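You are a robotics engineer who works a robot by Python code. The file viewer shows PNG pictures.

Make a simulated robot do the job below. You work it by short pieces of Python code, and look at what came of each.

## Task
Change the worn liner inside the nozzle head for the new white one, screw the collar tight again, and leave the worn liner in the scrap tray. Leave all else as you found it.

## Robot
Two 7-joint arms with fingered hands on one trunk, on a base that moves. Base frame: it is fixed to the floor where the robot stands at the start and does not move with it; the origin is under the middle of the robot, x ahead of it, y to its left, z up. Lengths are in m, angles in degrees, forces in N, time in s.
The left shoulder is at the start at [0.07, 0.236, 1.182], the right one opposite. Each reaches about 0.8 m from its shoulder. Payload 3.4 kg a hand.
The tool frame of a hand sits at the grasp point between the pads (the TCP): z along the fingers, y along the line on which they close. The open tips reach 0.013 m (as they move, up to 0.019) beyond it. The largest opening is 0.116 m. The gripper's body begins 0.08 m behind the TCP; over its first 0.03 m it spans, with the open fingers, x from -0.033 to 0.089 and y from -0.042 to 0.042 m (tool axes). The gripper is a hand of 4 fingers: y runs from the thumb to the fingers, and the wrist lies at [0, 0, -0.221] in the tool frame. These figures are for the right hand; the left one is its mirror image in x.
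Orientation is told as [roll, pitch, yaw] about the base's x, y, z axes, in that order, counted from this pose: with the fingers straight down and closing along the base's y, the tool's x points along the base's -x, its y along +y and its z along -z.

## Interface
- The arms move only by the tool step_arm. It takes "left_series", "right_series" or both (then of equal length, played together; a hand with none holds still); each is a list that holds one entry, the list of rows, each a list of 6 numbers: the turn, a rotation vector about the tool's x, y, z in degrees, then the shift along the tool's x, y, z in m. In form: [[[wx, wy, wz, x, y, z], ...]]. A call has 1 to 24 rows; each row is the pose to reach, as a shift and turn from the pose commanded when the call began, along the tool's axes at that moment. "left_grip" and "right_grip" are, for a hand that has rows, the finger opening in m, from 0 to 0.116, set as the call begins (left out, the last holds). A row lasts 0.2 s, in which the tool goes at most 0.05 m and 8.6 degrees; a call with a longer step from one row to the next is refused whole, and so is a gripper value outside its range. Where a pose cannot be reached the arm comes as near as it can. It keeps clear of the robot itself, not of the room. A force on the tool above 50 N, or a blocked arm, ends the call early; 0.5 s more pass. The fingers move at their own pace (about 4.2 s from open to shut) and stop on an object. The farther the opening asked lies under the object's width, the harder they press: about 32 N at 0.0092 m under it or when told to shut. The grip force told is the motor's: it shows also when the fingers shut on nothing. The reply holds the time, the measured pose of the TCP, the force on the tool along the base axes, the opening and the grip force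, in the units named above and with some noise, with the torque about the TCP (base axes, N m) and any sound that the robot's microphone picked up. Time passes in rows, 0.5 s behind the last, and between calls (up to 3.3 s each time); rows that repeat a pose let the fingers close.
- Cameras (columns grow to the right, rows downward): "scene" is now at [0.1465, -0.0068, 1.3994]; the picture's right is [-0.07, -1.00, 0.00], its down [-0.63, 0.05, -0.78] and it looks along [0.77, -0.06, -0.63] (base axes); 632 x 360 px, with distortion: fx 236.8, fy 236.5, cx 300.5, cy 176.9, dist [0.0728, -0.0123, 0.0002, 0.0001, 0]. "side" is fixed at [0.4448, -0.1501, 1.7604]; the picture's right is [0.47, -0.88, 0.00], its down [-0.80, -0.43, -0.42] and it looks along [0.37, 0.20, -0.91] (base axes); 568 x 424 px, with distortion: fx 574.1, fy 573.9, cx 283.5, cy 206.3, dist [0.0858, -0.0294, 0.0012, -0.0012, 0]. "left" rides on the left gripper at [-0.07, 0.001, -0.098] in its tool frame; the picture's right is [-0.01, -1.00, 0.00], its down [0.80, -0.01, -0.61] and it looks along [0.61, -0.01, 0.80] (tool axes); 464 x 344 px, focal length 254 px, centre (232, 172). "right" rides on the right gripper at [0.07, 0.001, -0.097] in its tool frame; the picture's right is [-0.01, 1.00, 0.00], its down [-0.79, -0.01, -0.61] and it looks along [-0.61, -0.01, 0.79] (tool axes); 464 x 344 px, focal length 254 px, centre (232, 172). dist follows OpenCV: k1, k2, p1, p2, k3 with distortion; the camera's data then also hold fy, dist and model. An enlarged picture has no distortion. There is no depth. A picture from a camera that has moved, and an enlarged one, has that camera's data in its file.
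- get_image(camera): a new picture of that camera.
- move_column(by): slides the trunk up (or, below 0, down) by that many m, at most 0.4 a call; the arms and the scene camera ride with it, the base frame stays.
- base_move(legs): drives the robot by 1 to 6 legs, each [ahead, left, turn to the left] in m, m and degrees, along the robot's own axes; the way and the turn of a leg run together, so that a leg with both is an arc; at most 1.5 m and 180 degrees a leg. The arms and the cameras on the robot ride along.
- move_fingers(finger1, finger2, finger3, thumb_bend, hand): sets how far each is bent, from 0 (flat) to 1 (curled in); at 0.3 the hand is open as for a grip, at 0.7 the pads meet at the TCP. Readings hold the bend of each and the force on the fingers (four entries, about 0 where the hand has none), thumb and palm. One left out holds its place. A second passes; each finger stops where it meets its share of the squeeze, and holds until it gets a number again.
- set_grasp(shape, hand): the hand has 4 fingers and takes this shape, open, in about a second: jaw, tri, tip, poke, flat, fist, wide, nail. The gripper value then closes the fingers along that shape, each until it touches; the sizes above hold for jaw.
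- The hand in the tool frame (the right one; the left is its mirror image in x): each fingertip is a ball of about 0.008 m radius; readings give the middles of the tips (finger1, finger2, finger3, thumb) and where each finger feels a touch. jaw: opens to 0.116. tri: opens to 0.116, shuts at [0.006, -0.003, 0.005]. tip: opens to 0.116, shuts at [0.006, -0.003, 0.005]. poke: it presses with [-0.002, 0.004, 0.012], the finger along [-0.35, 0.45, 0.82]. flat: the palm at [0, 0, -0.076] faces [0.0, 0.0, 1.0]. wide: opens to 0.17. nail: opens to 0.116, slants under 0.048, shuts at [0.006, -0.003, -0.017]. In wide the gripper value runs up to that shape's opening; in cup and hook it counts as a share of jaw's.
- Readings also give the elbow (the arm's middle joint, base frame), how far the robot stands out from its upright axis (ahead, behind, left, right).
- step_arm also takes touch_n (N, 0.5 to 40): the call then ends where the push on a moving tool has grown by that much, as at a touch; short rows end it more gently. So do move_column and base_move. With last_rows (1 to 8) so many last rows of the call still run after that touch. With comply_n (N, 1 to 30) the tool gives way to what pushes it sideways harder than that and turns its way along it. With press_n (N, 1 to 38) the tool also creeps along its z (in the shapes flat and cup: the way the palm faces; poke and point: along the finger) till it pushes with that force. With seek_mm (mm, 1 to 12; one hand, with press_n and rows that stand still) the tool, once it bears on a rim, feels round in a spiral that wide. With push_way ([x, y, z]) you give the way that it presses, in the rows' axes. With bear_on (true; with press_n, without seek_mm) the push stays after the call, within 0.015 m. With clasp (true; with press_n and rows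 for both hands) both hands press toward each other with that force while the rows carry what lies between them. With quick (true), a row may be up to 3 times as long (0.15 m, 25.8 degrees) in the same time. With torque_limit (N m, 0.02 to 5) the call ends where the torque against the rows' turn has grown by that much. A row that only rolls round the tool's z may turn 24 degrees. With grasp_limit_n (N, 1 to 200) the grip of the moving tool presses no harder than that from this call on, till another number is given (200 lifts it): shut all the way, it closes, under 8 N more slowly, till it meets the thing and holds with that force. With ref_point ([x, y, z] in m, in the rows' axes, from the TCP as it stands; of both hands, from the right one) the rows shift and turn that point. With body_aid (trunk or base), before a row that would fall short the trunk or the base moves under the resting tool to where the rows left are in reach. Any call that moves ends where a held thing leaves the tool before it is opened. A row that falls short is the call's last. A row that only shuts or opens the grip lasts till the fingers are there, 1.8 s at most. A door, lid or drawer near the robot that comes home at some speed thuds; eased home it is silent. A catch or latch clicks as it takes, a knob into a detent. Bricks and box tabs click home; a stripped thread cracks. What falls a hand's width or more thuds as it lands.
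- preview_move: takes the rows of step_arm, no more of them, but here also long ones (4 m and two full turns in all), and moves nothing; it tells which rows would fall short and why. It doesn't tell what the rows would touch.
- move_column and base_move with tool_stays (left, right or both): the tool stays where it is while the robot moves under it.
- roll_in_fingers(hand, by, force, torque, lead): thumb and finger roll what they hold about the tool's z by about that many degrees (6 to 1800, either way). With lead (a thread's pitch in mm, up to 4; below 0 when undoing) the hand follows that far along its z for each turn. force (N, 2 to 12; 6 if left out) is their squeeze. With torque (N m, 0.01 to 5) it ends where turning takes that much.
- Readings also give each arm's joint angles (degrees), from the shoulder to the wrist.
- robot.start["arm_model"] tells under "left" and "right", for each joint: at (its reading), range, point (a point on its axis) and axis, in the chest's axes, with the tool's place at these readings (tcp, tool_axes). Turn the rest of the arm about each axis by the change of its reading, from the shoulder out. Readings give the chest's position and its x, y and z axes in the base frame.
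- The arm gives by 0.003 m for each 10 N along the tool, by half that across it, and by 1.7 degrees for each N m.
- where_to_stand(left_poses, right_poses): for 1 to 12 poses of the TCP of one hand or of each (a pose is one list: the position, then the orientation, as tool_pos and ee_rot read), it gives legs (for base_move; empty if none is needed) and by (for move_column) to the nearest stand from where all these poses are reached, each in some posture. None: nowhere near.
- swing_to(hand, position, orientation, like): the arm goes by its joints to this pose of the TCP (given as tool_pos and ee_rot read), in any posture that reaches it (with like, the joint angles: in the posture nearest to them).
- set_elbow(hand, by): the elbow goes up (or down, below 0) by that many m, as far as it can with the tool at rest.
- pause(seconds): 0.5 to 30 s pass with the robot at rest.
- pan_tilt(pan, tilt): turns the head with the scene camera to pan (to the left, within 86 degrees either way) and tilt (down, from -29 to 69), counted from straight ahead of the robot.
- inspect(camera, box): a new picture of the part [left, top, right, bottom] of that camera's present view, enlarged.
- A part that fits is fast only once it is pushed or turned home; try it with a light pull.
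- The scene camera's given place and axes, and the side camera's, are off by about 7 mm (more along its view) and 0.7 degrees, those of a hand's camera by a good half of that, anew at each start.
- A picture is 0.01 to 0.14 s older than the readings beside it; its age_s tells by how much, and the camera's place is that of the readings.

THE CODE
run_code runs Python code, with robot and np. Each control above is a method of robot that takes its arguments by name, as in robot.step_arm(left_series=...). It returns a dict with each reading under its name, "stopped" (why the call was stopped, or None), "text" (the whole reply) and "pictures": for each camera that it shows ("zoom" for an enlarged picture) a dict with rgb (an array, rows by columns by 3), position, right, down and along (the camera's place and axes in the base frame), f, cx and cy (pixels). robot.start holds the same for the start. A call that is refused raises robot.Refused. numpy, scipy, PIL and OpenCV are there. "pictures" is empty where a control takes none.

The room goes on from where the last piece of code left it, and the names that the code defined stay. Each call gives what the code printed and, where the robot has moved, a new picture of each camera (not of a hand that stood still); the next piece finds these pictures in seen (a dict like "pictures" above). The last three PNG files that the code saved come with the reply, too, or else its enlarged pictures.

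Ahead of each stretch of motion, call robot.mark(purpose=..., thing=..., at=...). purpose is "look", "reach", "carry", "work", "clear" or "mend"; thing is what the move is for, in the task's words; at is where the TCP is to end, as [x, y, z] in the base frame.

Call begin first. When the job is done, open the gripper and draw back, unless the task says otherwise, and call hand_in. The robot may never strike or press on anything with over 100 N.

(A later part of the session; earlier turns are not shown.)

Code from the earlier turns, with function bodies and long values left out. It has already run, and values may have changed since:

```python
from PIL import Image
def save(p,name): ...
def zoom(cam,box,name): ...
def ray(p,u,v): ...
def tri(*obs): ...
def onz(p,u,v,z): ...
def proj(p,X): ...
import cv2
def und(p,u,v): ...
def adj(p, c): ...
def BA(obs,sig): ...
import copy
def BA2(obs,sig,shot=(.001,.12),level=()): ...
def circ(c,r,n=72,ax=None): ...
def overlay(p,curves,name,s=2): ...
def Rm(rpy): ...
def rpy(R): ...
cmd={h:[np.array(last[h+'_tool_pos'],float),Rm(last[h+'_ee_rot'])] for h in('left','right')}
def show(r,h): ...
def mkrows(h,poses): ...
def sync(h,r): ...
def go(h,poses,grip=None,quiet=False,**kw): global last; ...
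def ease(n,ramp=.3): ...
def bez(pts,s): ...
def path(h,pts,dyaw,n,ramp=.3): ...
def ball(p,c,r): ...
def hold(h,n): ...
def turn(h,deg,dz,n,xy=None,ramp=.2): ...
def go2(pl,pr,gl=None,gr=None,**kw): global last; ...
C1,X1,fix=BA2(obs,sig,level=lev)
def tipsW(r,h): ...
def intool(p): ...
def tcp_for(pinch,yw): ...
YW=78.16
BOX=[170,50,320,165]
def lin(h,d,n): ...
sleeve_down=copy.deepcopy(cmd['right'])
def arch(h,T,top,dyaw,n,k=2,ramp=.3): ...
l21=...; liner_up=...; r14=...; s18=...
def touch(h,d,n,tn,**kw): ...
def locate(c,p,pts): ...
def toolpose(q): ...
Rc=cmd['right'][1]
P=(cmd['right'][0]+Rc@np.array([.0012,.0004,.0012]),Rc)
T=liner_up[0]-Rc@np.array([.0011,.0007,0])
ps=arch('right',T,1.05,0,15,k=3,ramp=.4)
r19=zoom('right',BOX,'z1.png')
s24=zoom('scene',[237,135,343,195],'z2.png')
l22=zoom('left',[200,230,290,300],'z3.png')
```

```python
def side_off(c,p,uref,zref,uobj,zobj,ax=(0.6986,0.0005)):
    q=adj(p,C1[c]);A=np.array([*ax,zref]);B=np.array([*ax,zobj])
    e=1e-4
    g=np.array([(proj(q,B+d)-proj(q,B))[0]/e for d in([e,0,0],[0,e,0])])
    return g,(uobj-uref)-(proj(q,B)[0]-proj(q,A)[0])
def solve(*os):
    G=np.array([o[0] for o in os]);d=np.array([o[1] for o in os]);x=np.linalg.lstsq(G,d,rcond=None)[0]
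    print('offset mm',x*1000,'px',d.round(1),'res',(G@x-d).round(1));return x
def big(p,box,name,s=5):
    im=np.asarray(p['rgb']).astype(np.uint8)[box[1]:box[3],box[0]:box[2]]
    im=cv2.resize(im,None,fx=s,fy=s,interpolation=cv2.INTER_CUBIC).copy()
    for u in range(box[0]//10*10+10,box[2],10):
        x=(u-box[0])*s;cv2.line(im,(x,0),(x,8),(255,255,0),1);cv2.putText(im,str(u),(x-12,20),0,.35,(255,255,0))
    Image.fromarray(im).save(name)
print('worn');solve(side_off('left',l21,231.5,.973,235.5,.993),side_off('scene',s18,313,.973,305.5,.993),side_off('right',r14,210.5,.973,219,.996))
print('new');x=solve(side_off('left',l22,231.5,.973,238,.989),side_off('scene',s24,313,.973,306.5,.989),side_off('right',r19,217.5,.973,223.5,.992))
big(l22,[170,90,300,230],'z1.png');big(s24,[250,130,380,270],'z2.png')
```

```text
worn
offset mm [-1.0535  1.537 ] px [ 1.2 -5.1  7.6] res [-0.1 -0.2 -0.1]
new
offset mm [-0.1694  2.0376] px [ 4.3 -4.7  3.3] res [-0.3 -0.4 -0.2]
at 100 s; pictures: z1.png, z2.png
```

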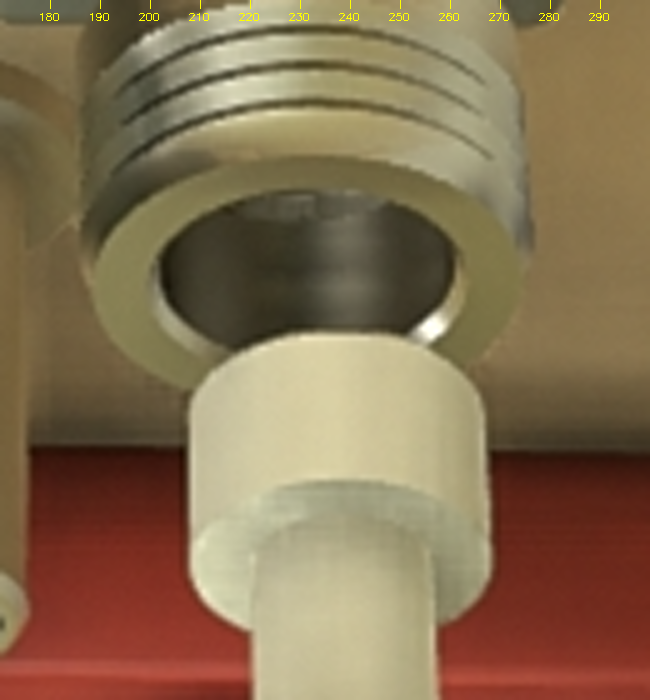

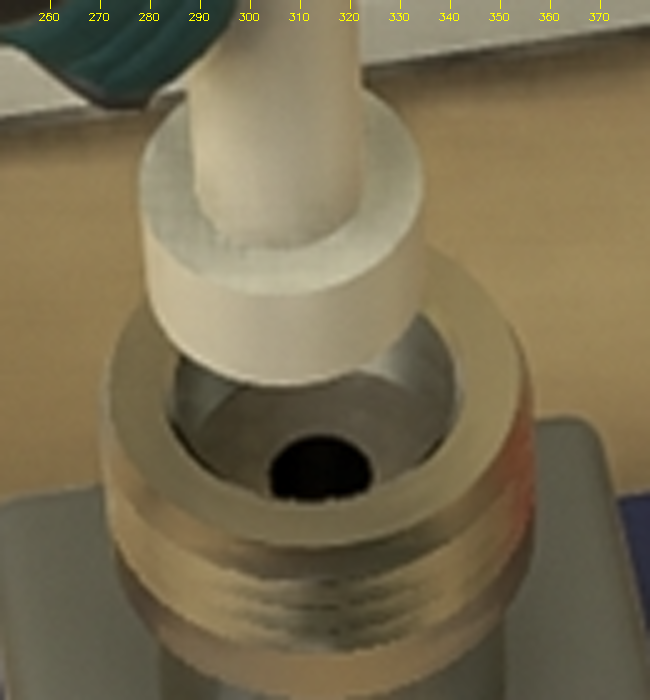

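```python
r=go('right',path('right',[cmd['right'][0]+[.0003,-.0020,-.007]],0,3))
r20=zoom('right',BOX,'z1.png')
s25=zoom('scene',[237,135,343,195],'z2.png')
l23=zoom('left',[200,230,290,300],'z3.png')
big(l23,[170,90,300,230],'z2.png');big(s25,[250,130,380,270],'z3.png')
```

```text
t 101.3 stop None
   tool_pos [0.7041, 0.0185, 1.0219]
   ee_rot [-0.1, 0.1, 78.2]
   force [-0.5, 0.5, 0.8]
   moment [0.01, 0.0, 0.03]
   width 0.0043
   grasp_force 7.4
   finger forces [6.3, 0.0, 0.0, 0.0, 6.3, 0.0]
   fingertips [[0.0191, 0.0119, 0.0046], [-0.0194, 0.0067, 0.0034], [-0.0196, -0.0048, 0.0036], [0.0182, -0.0111, 0.0031]]
   joint angles [104.2, 18.0, -95.6, 91.6, -76.6, 88.5, 124.7]
  * left_touch [[-0.0152, 0.0141, 0.0036], [0.0152, 0.0135, 0.0034], [0.0153, -0.0134, 0.0039], [-0.0158, -0.0132, 0.0041]]
  * right_touch [[0.0183, 0.0049, 0.0039], None, None, [0.0194, -0.0061, 0.0053]]
  * right joints allow a turn about the tool's z of [50.0, -290.0]
   cmd [0.7026 0.0188 1.023 ] [ 0.    0.   78.16] chest z 1.1832
z1.png (344, 464, 3) {'position': array([ 0.6895, -0.0501,  1.1195]), 'right': array([-0.977 ,  0.2132, -0.0005]), 'down': array([0.1696, 0.7783, 0.6045]), 'along': array([ 0.1292,  0.5906, -0.7965]), 'f': 760.5, 'cx': 193.1, 'cy': 364.9, 'age_s': 0.033}
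z2.png (357, 632, 3) {'position': array([ 0.457 , -0.1873,  1.3759]), 'right': array([ 0.5323, -0.8465,  0.0015]), 'down': array([-0.6943, -0.4376, -0.5713]), 'along': array([ 0.4843,  0.3031, -0.8207]), 'f': 1411.1, 'cx': 377.7, 'cy': 249.4, 'age_s': 0.028}
z3.png (344, 464, 3) {'position': array([0.4195, 0.2605, 1.2218]), 'right': array([0.7184, 0.6956, 0.0008]), 'down': array([ 0.5537, -0.5725,  0.6046]), 'along': array([ 0.421 , -0.434 , -0.7965]), 'f': 1249.4, 'cx': 168.1, 'cy': -285.0, 'age_s': 0.035}
at 101 s; pictures: scene, right, side, z1.png, z2.png, z3.png
```

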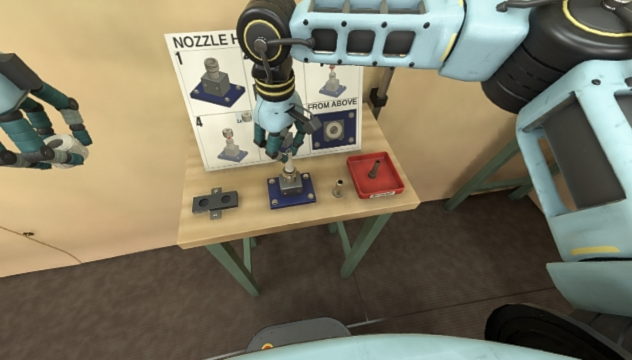

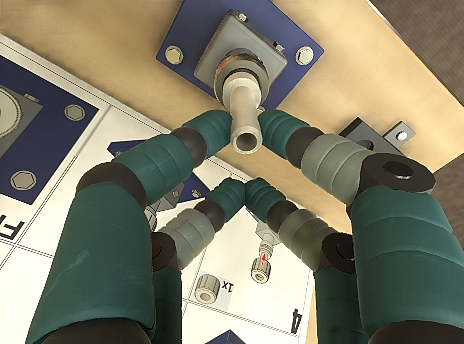

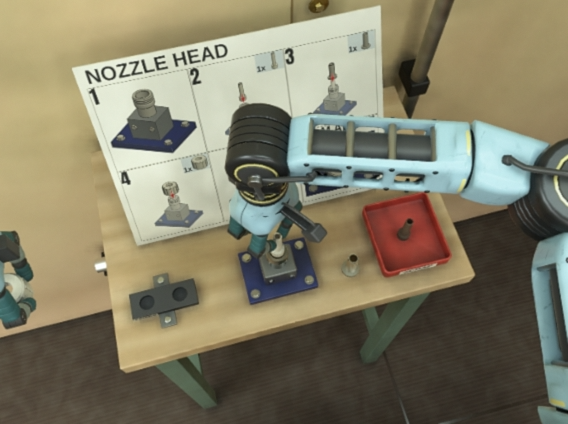

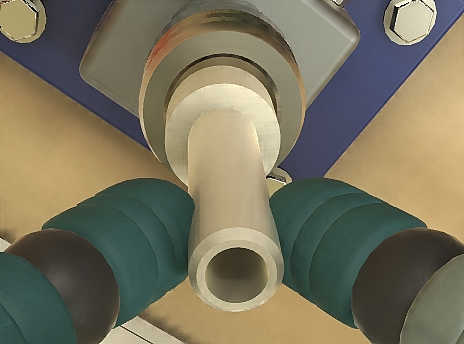

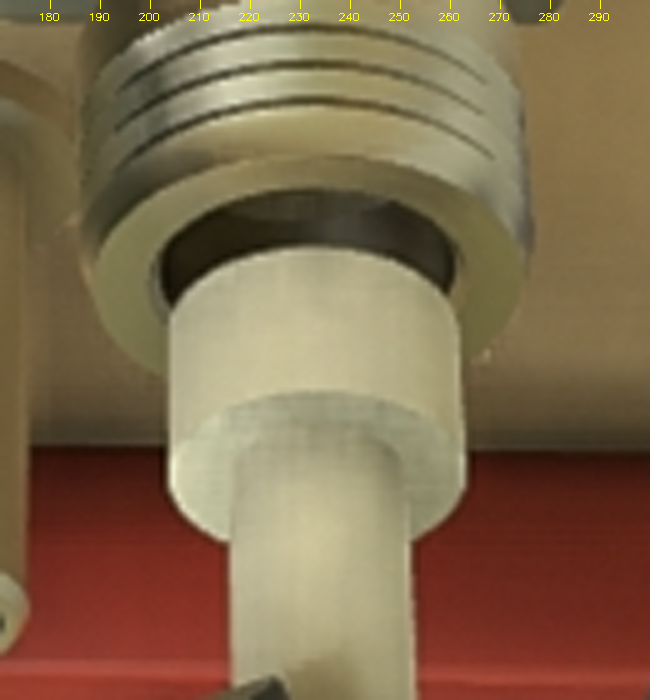

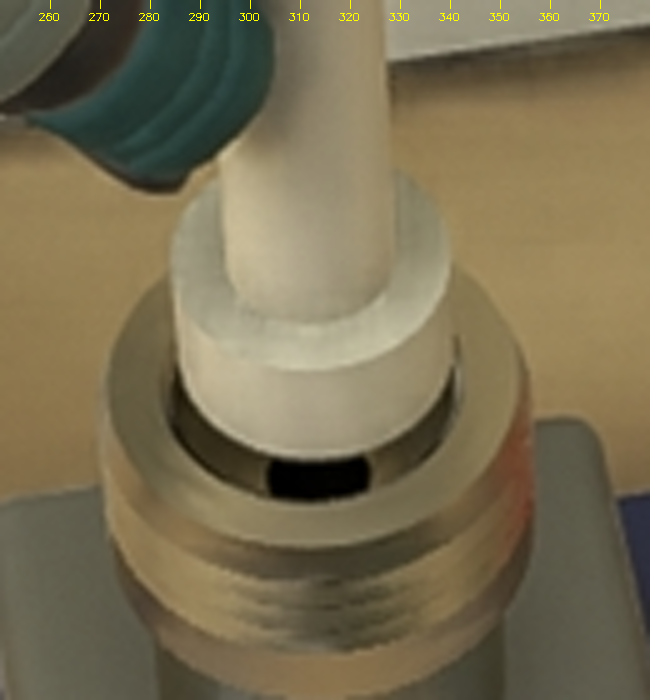

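```python
r=touch('right',[-.0002,.0001,-0.019],14,2.5)
r21=zoom('right',BOX,'z1.png')
s26=zoom('scene',[237,135,343,195],'z2.png')
l24=zoom('left',[200,230,290,300],'z3.png')
```

```text
t 104.5 stop stopped in row 13 (right hand): the force on the tool changed by as much as was asked; the commanded pose now lies on the row's line, as far along as the tool got
   tool_pos [0.7041, 0.0194, 1.0061]
   ee_rot [-0.1, 0.1, 78.2]
   force [0.8, -0.2, -0.8]
   moment [0.0, -0.01, 0.0]
   width 0.0043
   grasp_force 6.7
   finger forces [7.0, 0.0, 0.0, 0.1, 7.1, 0.0]
   fingertips [[0.0191, 0.0126, 0.0037], [-0.0194, 0.0067, 0.0034], [-0.0196, -0.0048, 0.0036], [0.0182, -0.0111, 0.0031]]
   joint angles [103.0, 18.1, -96.6, 92.2, -77.9, 87.1, 125.1]
  * left_touch [[-0.015, 0.0143, 0.0038], [0.0153, 0.0138, 0.0037], [0.0151, -0.0139, 0.0041], [-0.0157, -0.0129, 0.0046]]
  * right_touch [[0.0194, 0.0063, 0.0038], None, None, [0.0187, -0.0067, 0.0039]]
  * right joints allow a turn about the tool's z of [50.0, -290.0]
  * stopped in row 13 (right hand) the force on the tool changed by as much as was asked; the commanded pose now lies on the row's line, as far along as the tool got
   cmd [0.7041 0.0194 1.0061] [-0.1  0.1 78.2] chest z 1.1831
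z1.png (344, 464, 3) {'position': array([ 0.6884, -0.0503,  1.1036]), 'right': array([-0.9768,  0.2142, -0.0001]), 'down': array([0.1705, 0.7775, 0.6053]), 'along': array([ 0.1298,  0.5913, -0.7959]), 'f': 760.5, 'cx': 193.1, 'cy': 364.9, 'age_s': 0.049}
z2.png (357, 632, 3) {'position': array([ 0.4571, -0.1873,  1.3758]), 'right': array([ 0.5323, -0.8465,  0.0015]), 'down': array([-0.6943, -0.4376, -0.5713]), 'along': array([ 0.4843,  0.3031, -0.8207]), 'f': 1411.1, 'cx': 377.7, 'cy': 249.4, 'age_s': 0.043}
z3.png (344, 464, 3) {'position': array([0.4196, 0.2606, 1.2217]), 'right': array([0.7185, 0.6956, 0.0006]), 'down': array([ 0.5538, -0.5725,  0.6046]), 'along': array([ 0.4209, -0.4341, -0.7965]), 'f': 1249.4, 'cx': 168.1, 'cy': -285.0, 'age_s': 0.051}
at 104 s; pictures: scene, right, side, z1.png, z2.png, z3.png
```

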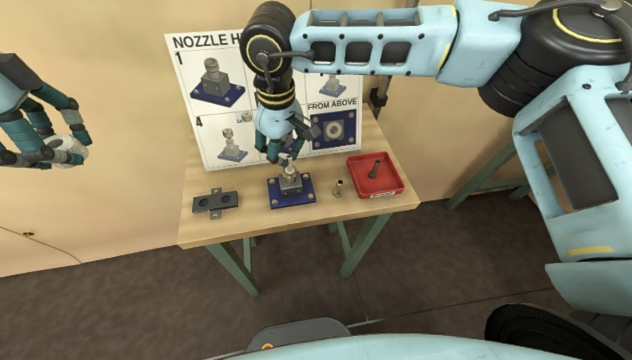

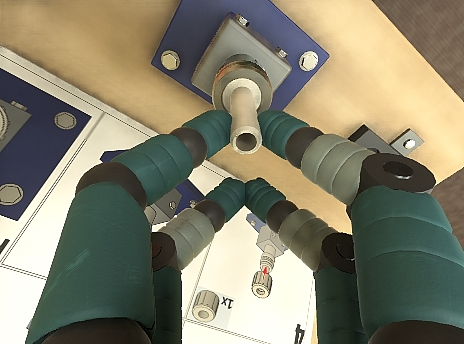

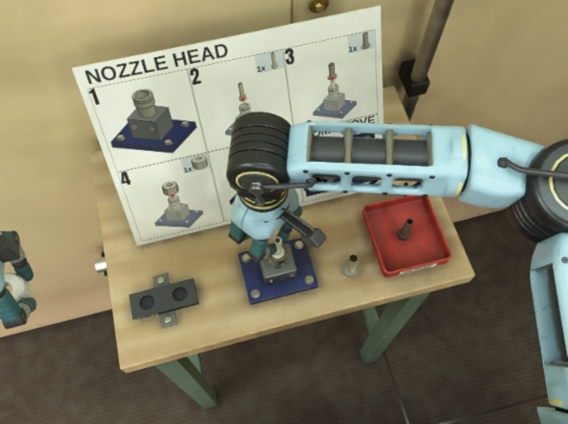

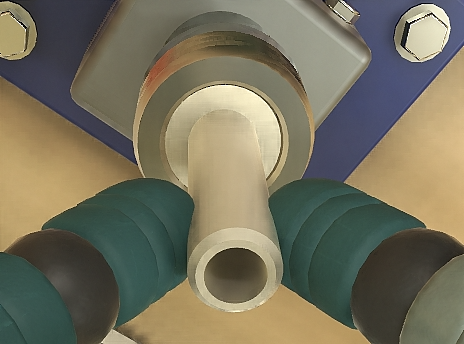

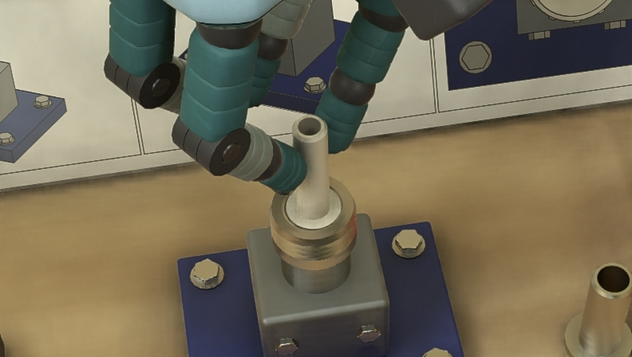

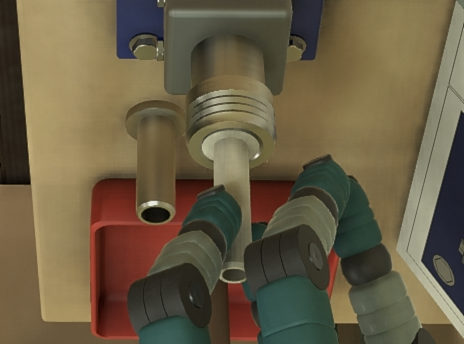

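```python
liner_in=copy.deepcopy(cmd['right'])
robot.mark(purpose='clear',thing='new white liner',at=(cmd['right'][0]+[0,0,.05]).tolist())
r=go('right',hold('right',3),grip=0.022,quiet=True)
robot.mark(purpose='reach',thing='sleeve',at=sleeve_down[0].tolist())
ps=arch('right',sleeve_down[0]+[0,0,0.001],1.064,105-YW,17,k=3,ramp=.35)
print(np.array([[*p,rpy(R)[2]] for p,R in ps]))
r=go('right',ps,grip=0.029)
r22=zoom('right',BOX,'z1.png')
s27=zoom('scene',[237,135,343,195],'z2.png')
l25=zoom('left',[200,240,290,310],'z3.png')
```

```text
[[  0.7026   0.0188   1.0095  78.1615]
 [  0.7026   0.0188   1.0158  78.1618]
 [  0.7026   0.0188   1.0263  78.1697]
 [  0.7028   0.0183   1.0409  78.3064]
 [  0.7064   0.011    1.057   80.2742]
 [  0.7162  -0.0091   1.0621  85.6409]
 [  0.7271  -0.0315   1.0625  91.6406]
 [  0.7379  -0.0537   1.0597  97.5979]
 [  0.7472  -0.0728   1.0477 102.7201]
 [  0.7506  -0.0797   1.0243 104.5477]
 [  0.7512  -0.081    0.9994 104.9148]
 [  0.7514  -0.0813   0.9764 104.9874]
 [  0.7514  -0.0813   0.9575 104.9997]
 [  0.7514  -0.0813   0.9429 105.0014]
 [  0.7514  -0.0813   0.9324 105.0015]
 [  0.7514  -0.0813   0.9261 105.0015]
 [  0.7514  -0.0813   0.924  105.0015]]
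t 109.9 stop None
   tool_pos [0.7539, -0.0834, 0.9242]
   ee_rot [0.0, 0.1, 105.0]
   force [-0.4, 0.4, 0.1]
   moment [0.01, 0.01, -0.03]
   width 0.0284
   grasp_force 0.1
   finger forces [0.0, 0.0, 0.0, 0.0, 0.0, 0.1]
   fingertips [[0.0191, 0.0228, 0.0057], [-0.0194, 0.0232, 0.0053], [-0.0188, -0.0228, 0.0049], [0.0189, -0.0228, 0.0047]]
   joint angles [94.2, 41.0, -101.2, 111.8, -90.2, 81.0, 95.6]
  * left_touch [[-0.0151, 0.0145, 0.0039], [0.0154, 0.0136, 0.0038], [0.0155, -0.0138, 0.0041], [-0.0161, -0.0133, 0.0041]]
  * right joints allow a turn about the tool's z of [70.0, -260.0]
   cmd [ 0.7514 -0.0813  0.924 ] [  0.   0. 105.] chest z 1.1837
z1.png (344, 464, 3) {'position': array([ 0.7726, -0.1502,  1.0219]), 'right': array([-0.9684, -0.2491,  0.0013]), 'down': array([-0.1978,  0.7722,  0.6038]), 'along': array([-0.1515,  0.5845, -0.7972]), 'f': 760.5, 'cx': 193.1, 'cy': 364.9, 'age_s': 0.037}
z2.png (357, 632, 3) {'position': array([ 0.4573, -0.188 ,  1.3768]), 'right': array([ 0.5323, -0.8465,  0.001 ]), 'down': array([-0.6944, -0.4373, -0.5714]), 'along': array([ 0.4842,  0.3035, -0.8206]), 'f': 1411.1, 'cx': 377.7, 'cy': 249.4, 'age_s': 0.031}
z3.png (344, 464, 3) {'position': array([0.4197, 0.2602, 1.2219]), 'right': array([0.7184, 0.6957, 0.0008]), 'down': array([ 0.5539, -0.5727,  0.6043]), 'along': array([ 0.4209, -0.4336, -0.7968]), 'f': 1249.4, 'cx': 168.1, 'cy': -334.2, 'age_s': 0.039}
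at 110 s; pictures: scene, right, side, z1.png, z2.png, z3.png
```

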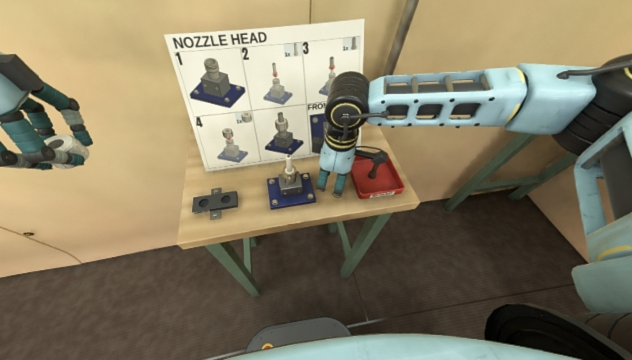

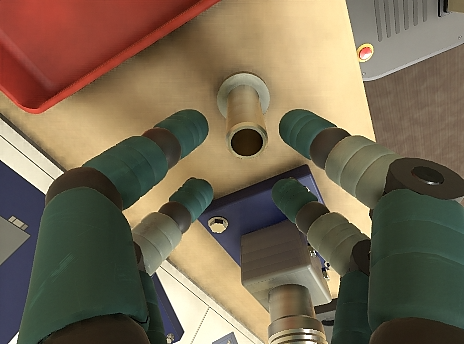

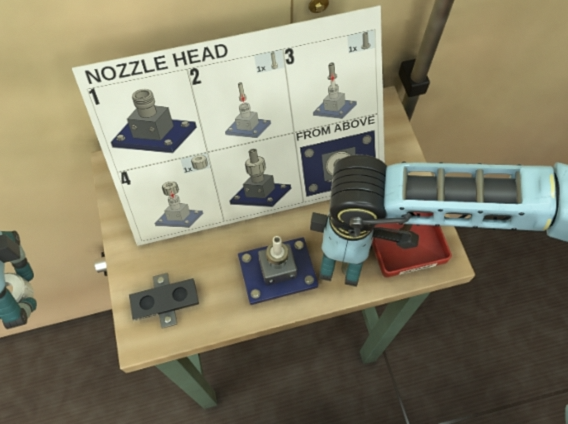

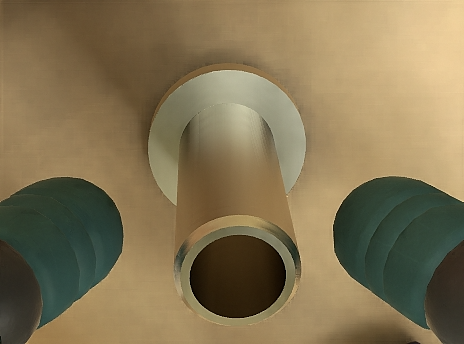

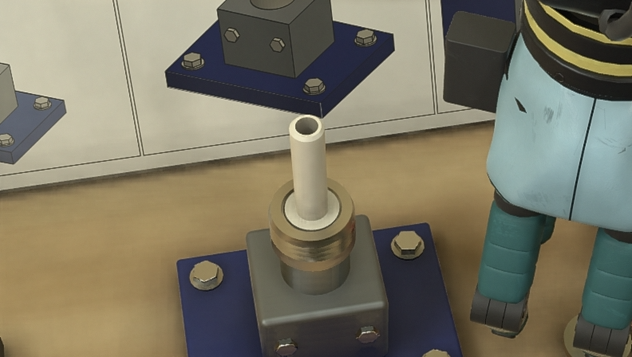

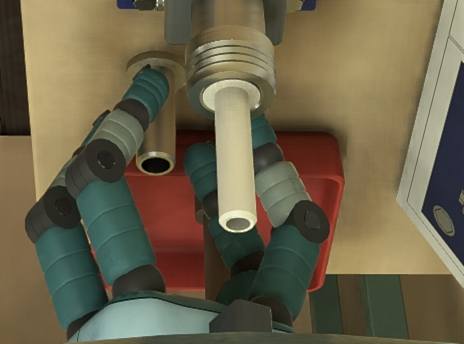

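```python
Rc=cmd['right'][1]
P=(cmd['right'][0]+Rc@np.array([-.0012,.0007,.0012]),Rc)
r=go('right',[P]*6,grip=0.006,grasp_limit_n=8)
r23=zoom('right',BOX,'z1.png')
```

```text
t 111.3 stop None
   tool_pos [0.7531, -0.083, 0.9225]
   ee_rot [0.1, 0.1, 105.0]
   force [0.1, -0.4, -0.4]
   moment [0.01, -0.01, 0.02]
   width 0.0124
   grasp_force 7.9
   finger forces [7.4, 0.0, 0.0, 0.0, 7.3, 0.0]
   fingertips [[0.0192, 0.0144, 0.0046], [-0.0189, 0.0071, 0.0022], [-0.0194, -0.0066, 0.0008], [0.0187, -0.0124, 0.0037]]
   joint angles [94.1, 40.8, -101.3, 111.8, -90.4, 80.9, 95.8]
  * left_mean force [-0.05, 0.0, -0.36]
  * left_touch [[-0.0151, 0.0138, 0.0039], [0.0144, 0.0141, 0.0042], [0.0148, -0.015, 0.0039], [-0.0157, -0.0135, 0.0033]]
  * right_mean force [0.11, 0.0, 0.6]
  * right_touch [[0.0194, 0.0095, 0.0036], None, None, [0.0188, -0.0085, 0.0035]]
  * right joints allow a turn about the tool's z of [70.0, -260.0]
   cmd [ 0.7504 -0.0804  0.9228] [  0.   0. 105.] chest z 1.1837
z1.png (344, 464, 3) {'position': array([ 0.7712, -0.1511,  1.0201]), 'right': array([-0.9676, -0.2523,  0.0008]), 'down': array([-0.2003,  0.7702,  0.6055]), 'along': array([-0.1533,  0.5859, -0.7958]), 'f': 760.5, 'cx': 193.1, 'cy': 364.9, 'age_s': 0.032}
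at 111 s; pictures: scene, right, side, z1.png
```

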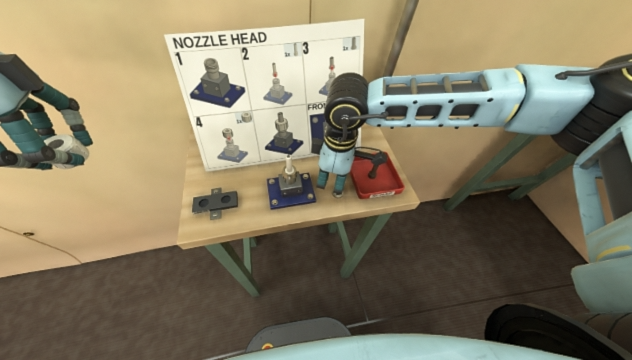

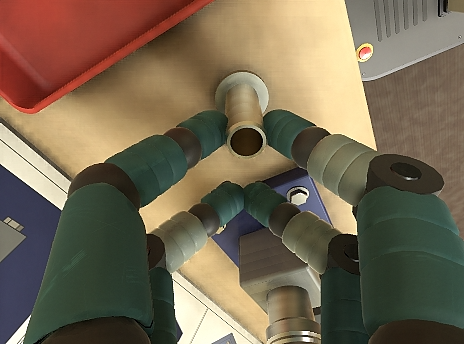

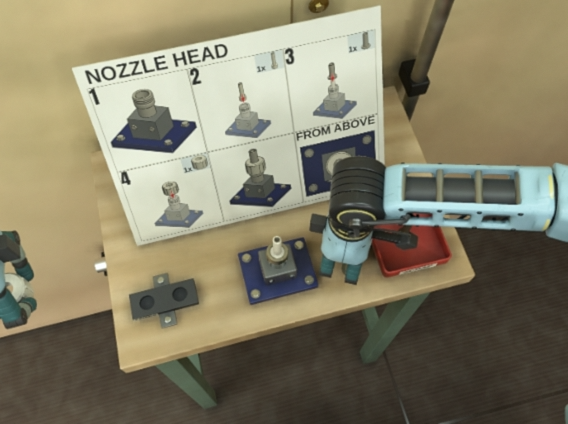

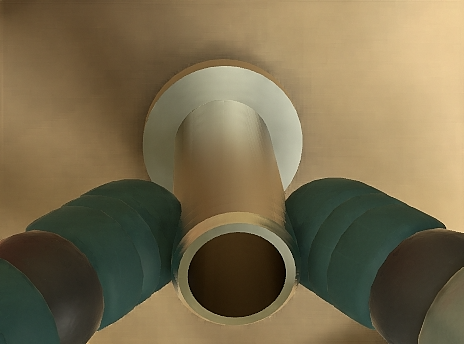

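```python
T=np.array([0.7017,0.0186,1.066])
robot.mark(purpose='carry',thing='sleeve (back over the new liner)',at=[T[0],T[1],1.013])
ps=arch('right',T,1.085,YW-105,15,k=3,ramp=.4)
print(np.array([[*p,rpy(R)[2]] for p,R in ps]))
r=go('right',ps)
r24=zoom('right',BOX,'z1.png')
s28=zoom('scene',[237,125,343,185],'z2.png')
l26=zoom('left',[200,240,290,310],'z3.png')
```

```text
[[  0.7504  -0.0804   0.9252 105.0015]
 [  0.7504  -0.0804   0.9326 105.0015]
 [  0.7504  -0.0804   0.9448 105.0014]
 [  0.7504  -0.0804   0.9619 104.9996]
 [  0.7504  -0.0803   0.9838 104.9871]
 [  0.7502  -0.08     1.0107 104.912 ]
 [  0.7495  -0.0786   1.0399 104.5227]
 [  0.7458  -0.071    1.0677 102.4717]
 [  0.7347  -0.0485   1.0812  96.3491]
 [  0.7229  -0.0245   1.084   89.8541]
 [  0.7132  -0.0048   1.0841  84.5083]
 [  0.7057   0.0105   1.0827  80.3671]
 [  0.7018   0.0184   1.0758  78.2289]
 [  0.7017   0.0186   1.0684  78.1617]
 [  0.7017   0.0186   1.066   78.1615]]
t 114.7 stop None
   tool_pos [0.7022, 0.0186, 1.065]
   ee_rot [-0.3, 0.1, 78.0]
   force [0.2, 0.5, -0.7]
   moment [0.0, 0.01, 0.02]
   width 0.0123
   grasp_force 7.6
   finger forces [7.5, 0.1, 0.0, 0.1, 7.4, 0.1]
   fingertips [[0.0192, 0.0144, 0.0046], [-0.0189, 0.0071, 0.0022], [-0.0189, -0.006, 0.0023], [0.0187, -0.0124, 0.0037]]
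   joint angles [108.2, 17.1, -92.9, 89.1, -73.0, 92.9, 124.1]
  * left_touch [[-0.0154, 0.014, 0.0041], [0.0147, 0.0145, 0.004], [0.0156, -0.0142, 0.0039], [-0.0164, -0.0132, 0.0044]]
  * right_touch [[0.0194, 0.0094, 0.0042], None, None, [0.0188, -0.0078, 0.0037]]
  * right joints allow a turn about the tool's z of [50.0, -290.0]
   cmd [0.7017 0.0186 1.066 ] [ 0.    0.   78.16] chest z 1.1814
z1.png (344, 464, 3) {'position': array([ 0.6868, -0.0493,  1.1628]), 'right': array([-0.9763,  0.2163, -0.0052]), 'down': array([0.1689, 0.7774, 0.6059]), 'along': array([ 0.1352,  0.5907, -0.7955]), 'f': 760.5, 'cx': 193.1, 'cy': 364.9, 'age_s': 0.02}
z2.png (357, 632, 3) {'position': array([ 0.457 , -0.1874,  1.3761]), 'right': array([ 0.5324, -0.8465,  0.0015]), 'down': array([-0.6943, -0.4376, -0.5714]), 'along': array([ 0.4843,  0.3032, -0.8207]), 'f': 1414.8, 'cx': 377.8, 'cy': 309.2, 'age_s': 0.048}
z3.png (344, 464, 3) {'position': array([0.4194, 0.2604, 1.2218]), 'right': array([0.7185, 0.6956, 0.0009]), 'down': array([ 0.5536, -0.5726,  0.6046]), 'along': array([ 0.4211, -0.4339, -0.7965]), 'f': 1249.4, 'cx': 168.1, 'cy': -334.2, 'age_s': 0.022}
at 115 s; pictures: scene, right, side, z1.png, z2.png, z3.png
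```

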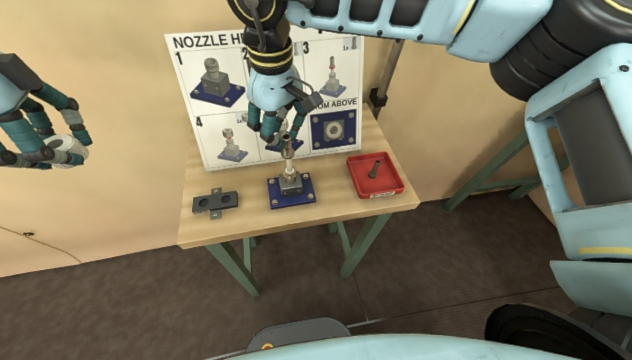

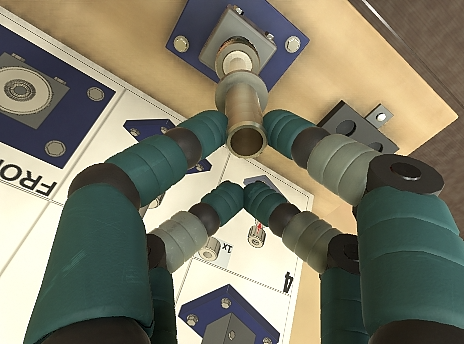

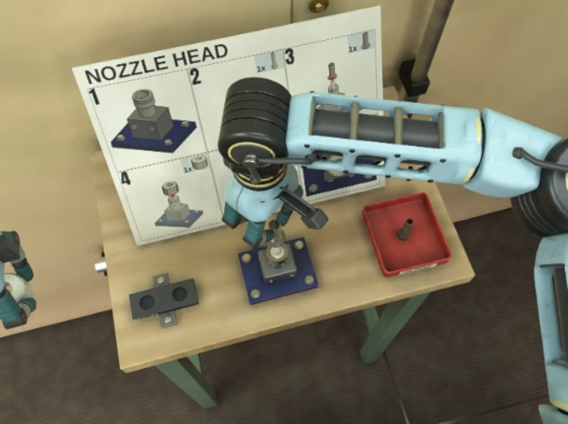

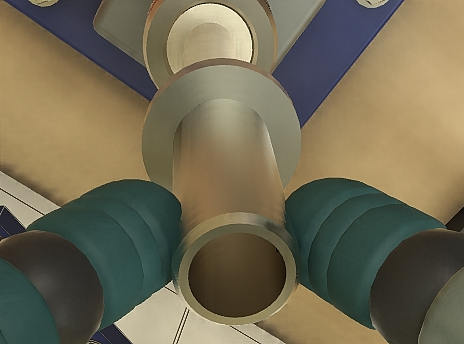

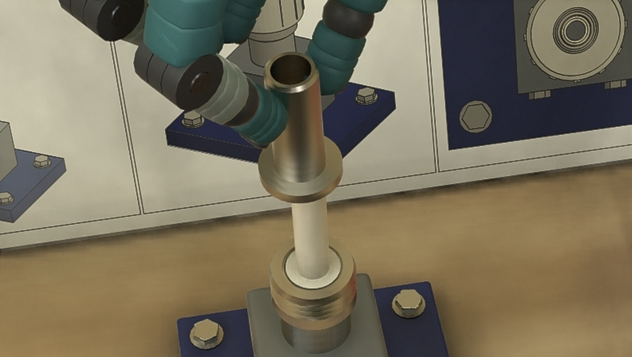

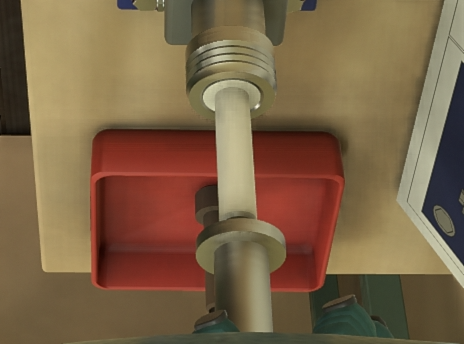

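```python
big(l26,[175,170,305,310],'z2.png');big(s28,[240,130,370,270],'z3.png')
x=solve(side_off('left',l26,237,1.010,241,1.027),side_off('scene',s28,309.7,1.0,300.5,1.028),side_off('right',r24,209.5,.973,221.5,1.028))
```

```text
offset mm [-1.3305  1.6044] px [ 1.3 -5.6  9.7] res [-0.6 -0.7 -0.4]
at 115 s; pictures: z2.png, z3.png
```

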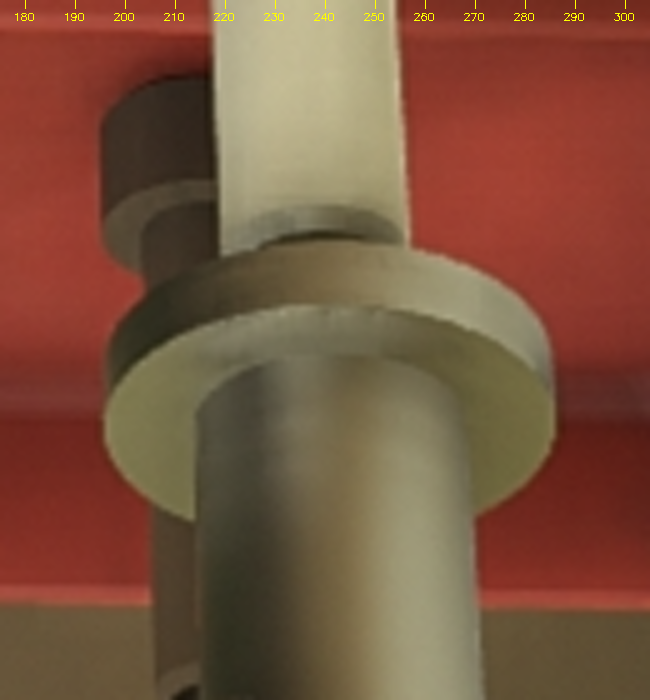

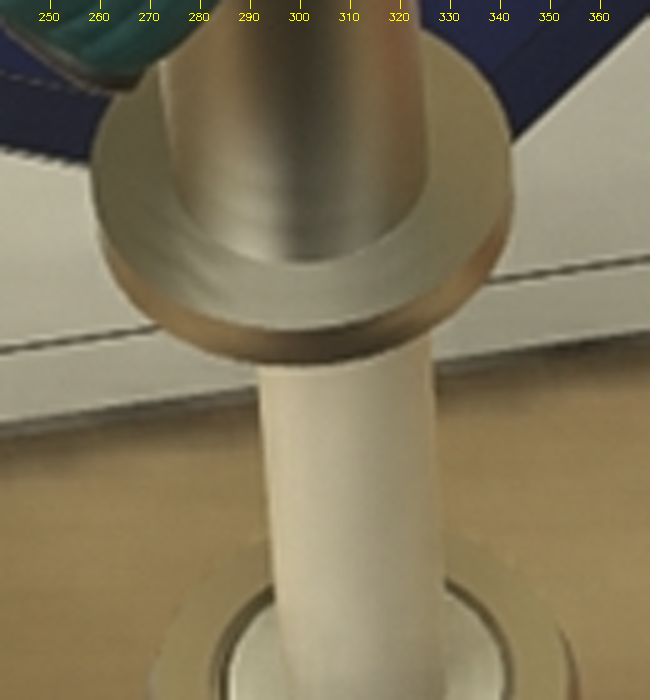

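```python
r=go('right',path('right',[cmd['right'][0]+[.0011,-.0015,-.006]],0,3))
r25=zoom('right',BOX,'z1.png')
s29=zoom('scene',[237,125,343,185],'z2.png')
l27=zoom('left',[200,240,290,310],'z3.png')
big(l27,[175,170,305,310],'z2.png');big(s29,[240,130,370,270],'z3.png')
```

```text
t 115.7 stop None
   tool_pos [0.7037, 0.0173, 1.0585]
   ee_rot [-0.3, 0.1, 78.0]
   force [-0.6, 0.2, 0.5]
   moment [0.02, -0.01, -0.01]
   width 0.0117
   grasp_force 8.6
   finger forces [6.9, 0.1, 0.0, 0.1, 6.9, 0.1]
   fingertips [[0.0192, 0.0144, 0.0046], [-0.0189, 0.0071, 0.0022], [-0.0189, -0.006, 0.0023], [0.0195, -0.0137, 0.0048]]
   joint angles [107.7, 17.8, -93.3, 90.0, -73.5, 92.3, 124.2]
  * left_touch [[-0.0155, 0.0139, 0.0039], [0.0151, 0.0139, 0.0044], [0.0144, -0.0145, 0.0041], [-0.016, -0.0134, 0.0041]]
  * right_touch [[0.0196, 0.0085, 0.0038], None, None, [0.0187, -0.0075, 0.0037]]
  * right joints allow a turn about the tool's z of [50.0, -290.0]
   cmd [0.7028 0.0171 1.06  ] [ 0.    0.   78.16] chest z 1.1814
z1.png (344, 464, 3) {'position': array([ 0.6885, -0.0528,  1.1559]), 'right': array([-0.9762,  0.2168, -0.0061]), 'down': array([0.1689, 0.778 , 0.6052]), 'along': array([ 0.136 ,  0.5898, -0.796 ]), 'f': 760.5, 'cx': 193.1, 'cy': 364.9, 'age_s': 0.05}
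z2.png (357, 632, 3) {'position': array([ 0.4571, -0.1874,  1.3761]), 'right': array([ 0.5323, -0.8465,  0.0014]), 'down': array([-0.6943, -0.4376, -0.5713]), 'along': array([ 0.4843,  0.3032, -0.8207]), 'f': 1414.8, 'cx': 377.8, 'cy': 309.2, 'age_s': 0.044}
z3.png (344, 464, 3) {'position': array([0.4195, 0.2604, 1.2218]), 'right': array([0.7184, 0.6956, 0.0008]), 'down': array([ 0.5538, -0.5725,  0.6046]), 'along': array([ 0.421 , -0.4339, -0.7966]), 'f': 1249.4, 'cx': 168.1, 'cy': -334.2, 'age_s': 0.052}
at 116 s; pictures: scene, right, side, z1.png, z2.png, z3.png
```

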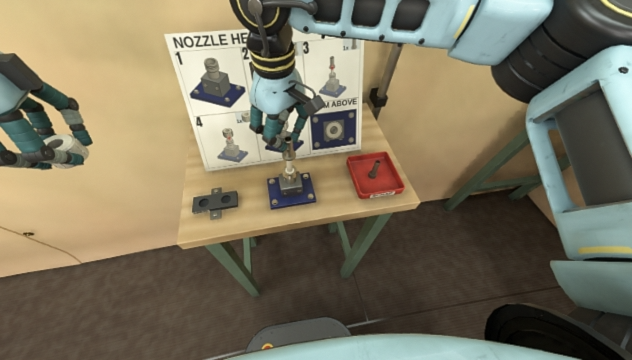

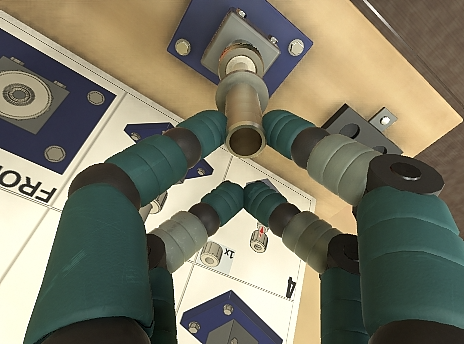

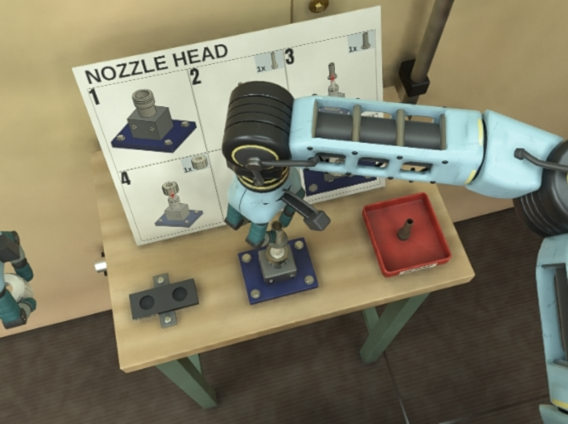

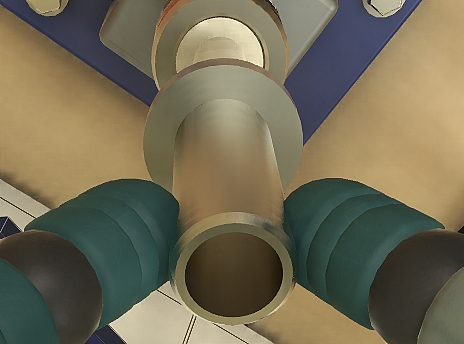

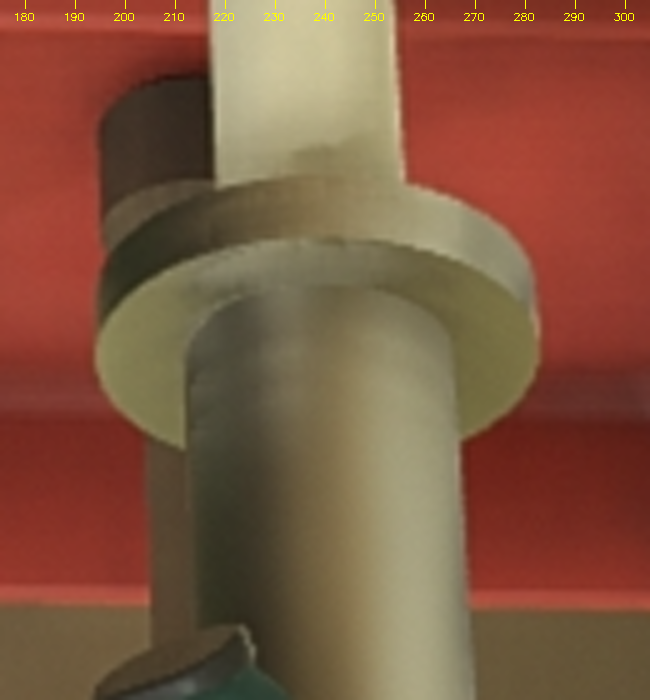

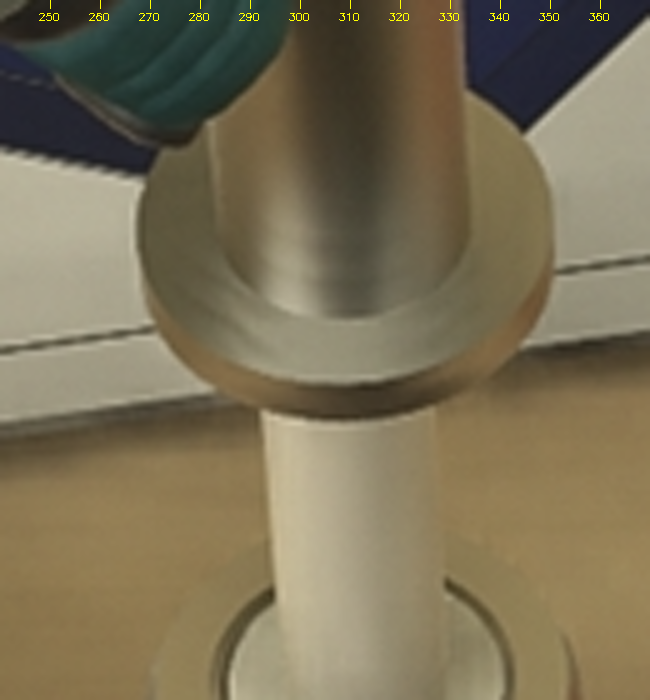

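```python
pre=copy.deepcopy(cmd['right']);p0,Rc=pre
zs=[.002,.004,.006,.009,.013,.018,.023,.028,.033,.038,.042,.0445,.046,.0472,.0484,.0496,.051]
ps=[(p0+np.array([-.0003,.0004,0])+np.array([-.0003,.0007,0])*z/.047-[0,0,z],Rc) for z in zs]
r=go('right',ps,touch_n=2.5)
if r['stopped']:
    z=r['right_tool_pos'][2]+.0013;k=(p0[2]-z)/.047
    cmd['right']=[np.array([p0[0]-.0003-.0003*k,p0[1]+.0004+.0007*k,z]),Rc]
r26=zoom('right',BOX,'z1.png')
s30=zoom('scene',[237,135,343,195],'z2.png')
l28=zoom('left',[200,240,290,310],'z3.png')
```

```text
t 119.7 stop stopped in row 17 (right hand): the force on the tool changed by as much as was asked; the commanded pose now lies on the row's line, as far along as the tool got
   tool_pos [0.703, 0.0195, 1.0122]
   ee_rot [-0.3, 0.1, 78.0]
   force [0.1, -0.4, 0.0]
   moment [-0.04, -0.07, 0.01]
   width 0.0117
   grasp_force 8.4
   finger forces [7.5, 0.1, 0.1, 0.1, 7.5, 0.0]
   fingertips [[0.0192, 0.0144, 0.0046], [-0.0189, 0.0071, 0.0022], [-0.0189, -0.006, 0.0023], [0.0193, -0.0146, 0.0047]]
   joint angles [103.5, 17.9, -96.4, 91.9, -77.5, 87.6, 125.1]
  * left_touch [[-0.0144, 0.0148, 0.0047], [0.0147, 0.0144, 0.0027], [0.0155, -0.0135, 0.0039], [-0.0156, -0.013, 0.0033]]
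  * right_touch [[0.0188, 0.008, 0.0039], None, None, [0.0203, -0.0074, 0.0058]]
  * right joints allow a turn about the tool's z of [50.0, -290.0]
  * stopped in row 17 (right hand) the force on the tool changed by as much as was asked; the commanded pose now lies on the row's line, as far along as the tool got
   cmd [0.703  0.0195 1.0122] [-0.3  0.1 78. ] chest z 1.1814
z1.png (344, 464, 3) {'position': array([ 0.6893, -0.0501,  1.1097]), 'right': array([-0.9763,  0.2163, -0.0037]), 'down': array([0.17  , 0.7775, 0.6055]), 'along': array([ 0.1339,  0.5905, -0.7959]), 'f': 760.5, 'cx': 193.1, 'cy': 364.9, 'age_s': 0.03}
z2.png (357, 632, 3) {'position': array([ 0.457 , -0.1875,  1.3761]), 'right': array([ 0.5323, -0.8465,  0.0014]), 'down': array([-0.6943, -0.4375, -0.5714]), 'along': array([ 0.4843,  0.3032, -0.8207]), 'f': 1411.1, 'cx': 377.7, 'cy': 249.4, 'age_s': 0.024}
z3.png (344, 464, 3) {'position': array([0.4196, 0.2604, 1.2218]), 'right': array([0.7185, 0.6956, 0.0006]), 'down': array([ 0.5538, -0.5725,  0.6045]), 'along': array([ 0.4209, -0.434 , -0.7966]), 'f': 1249.4, 'cx': 168.1, 'cy': -334.2, 'age_s': 0.032}
at 120 s; pictures: scene, right, side, z1.png, z2.png, z3.png
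```

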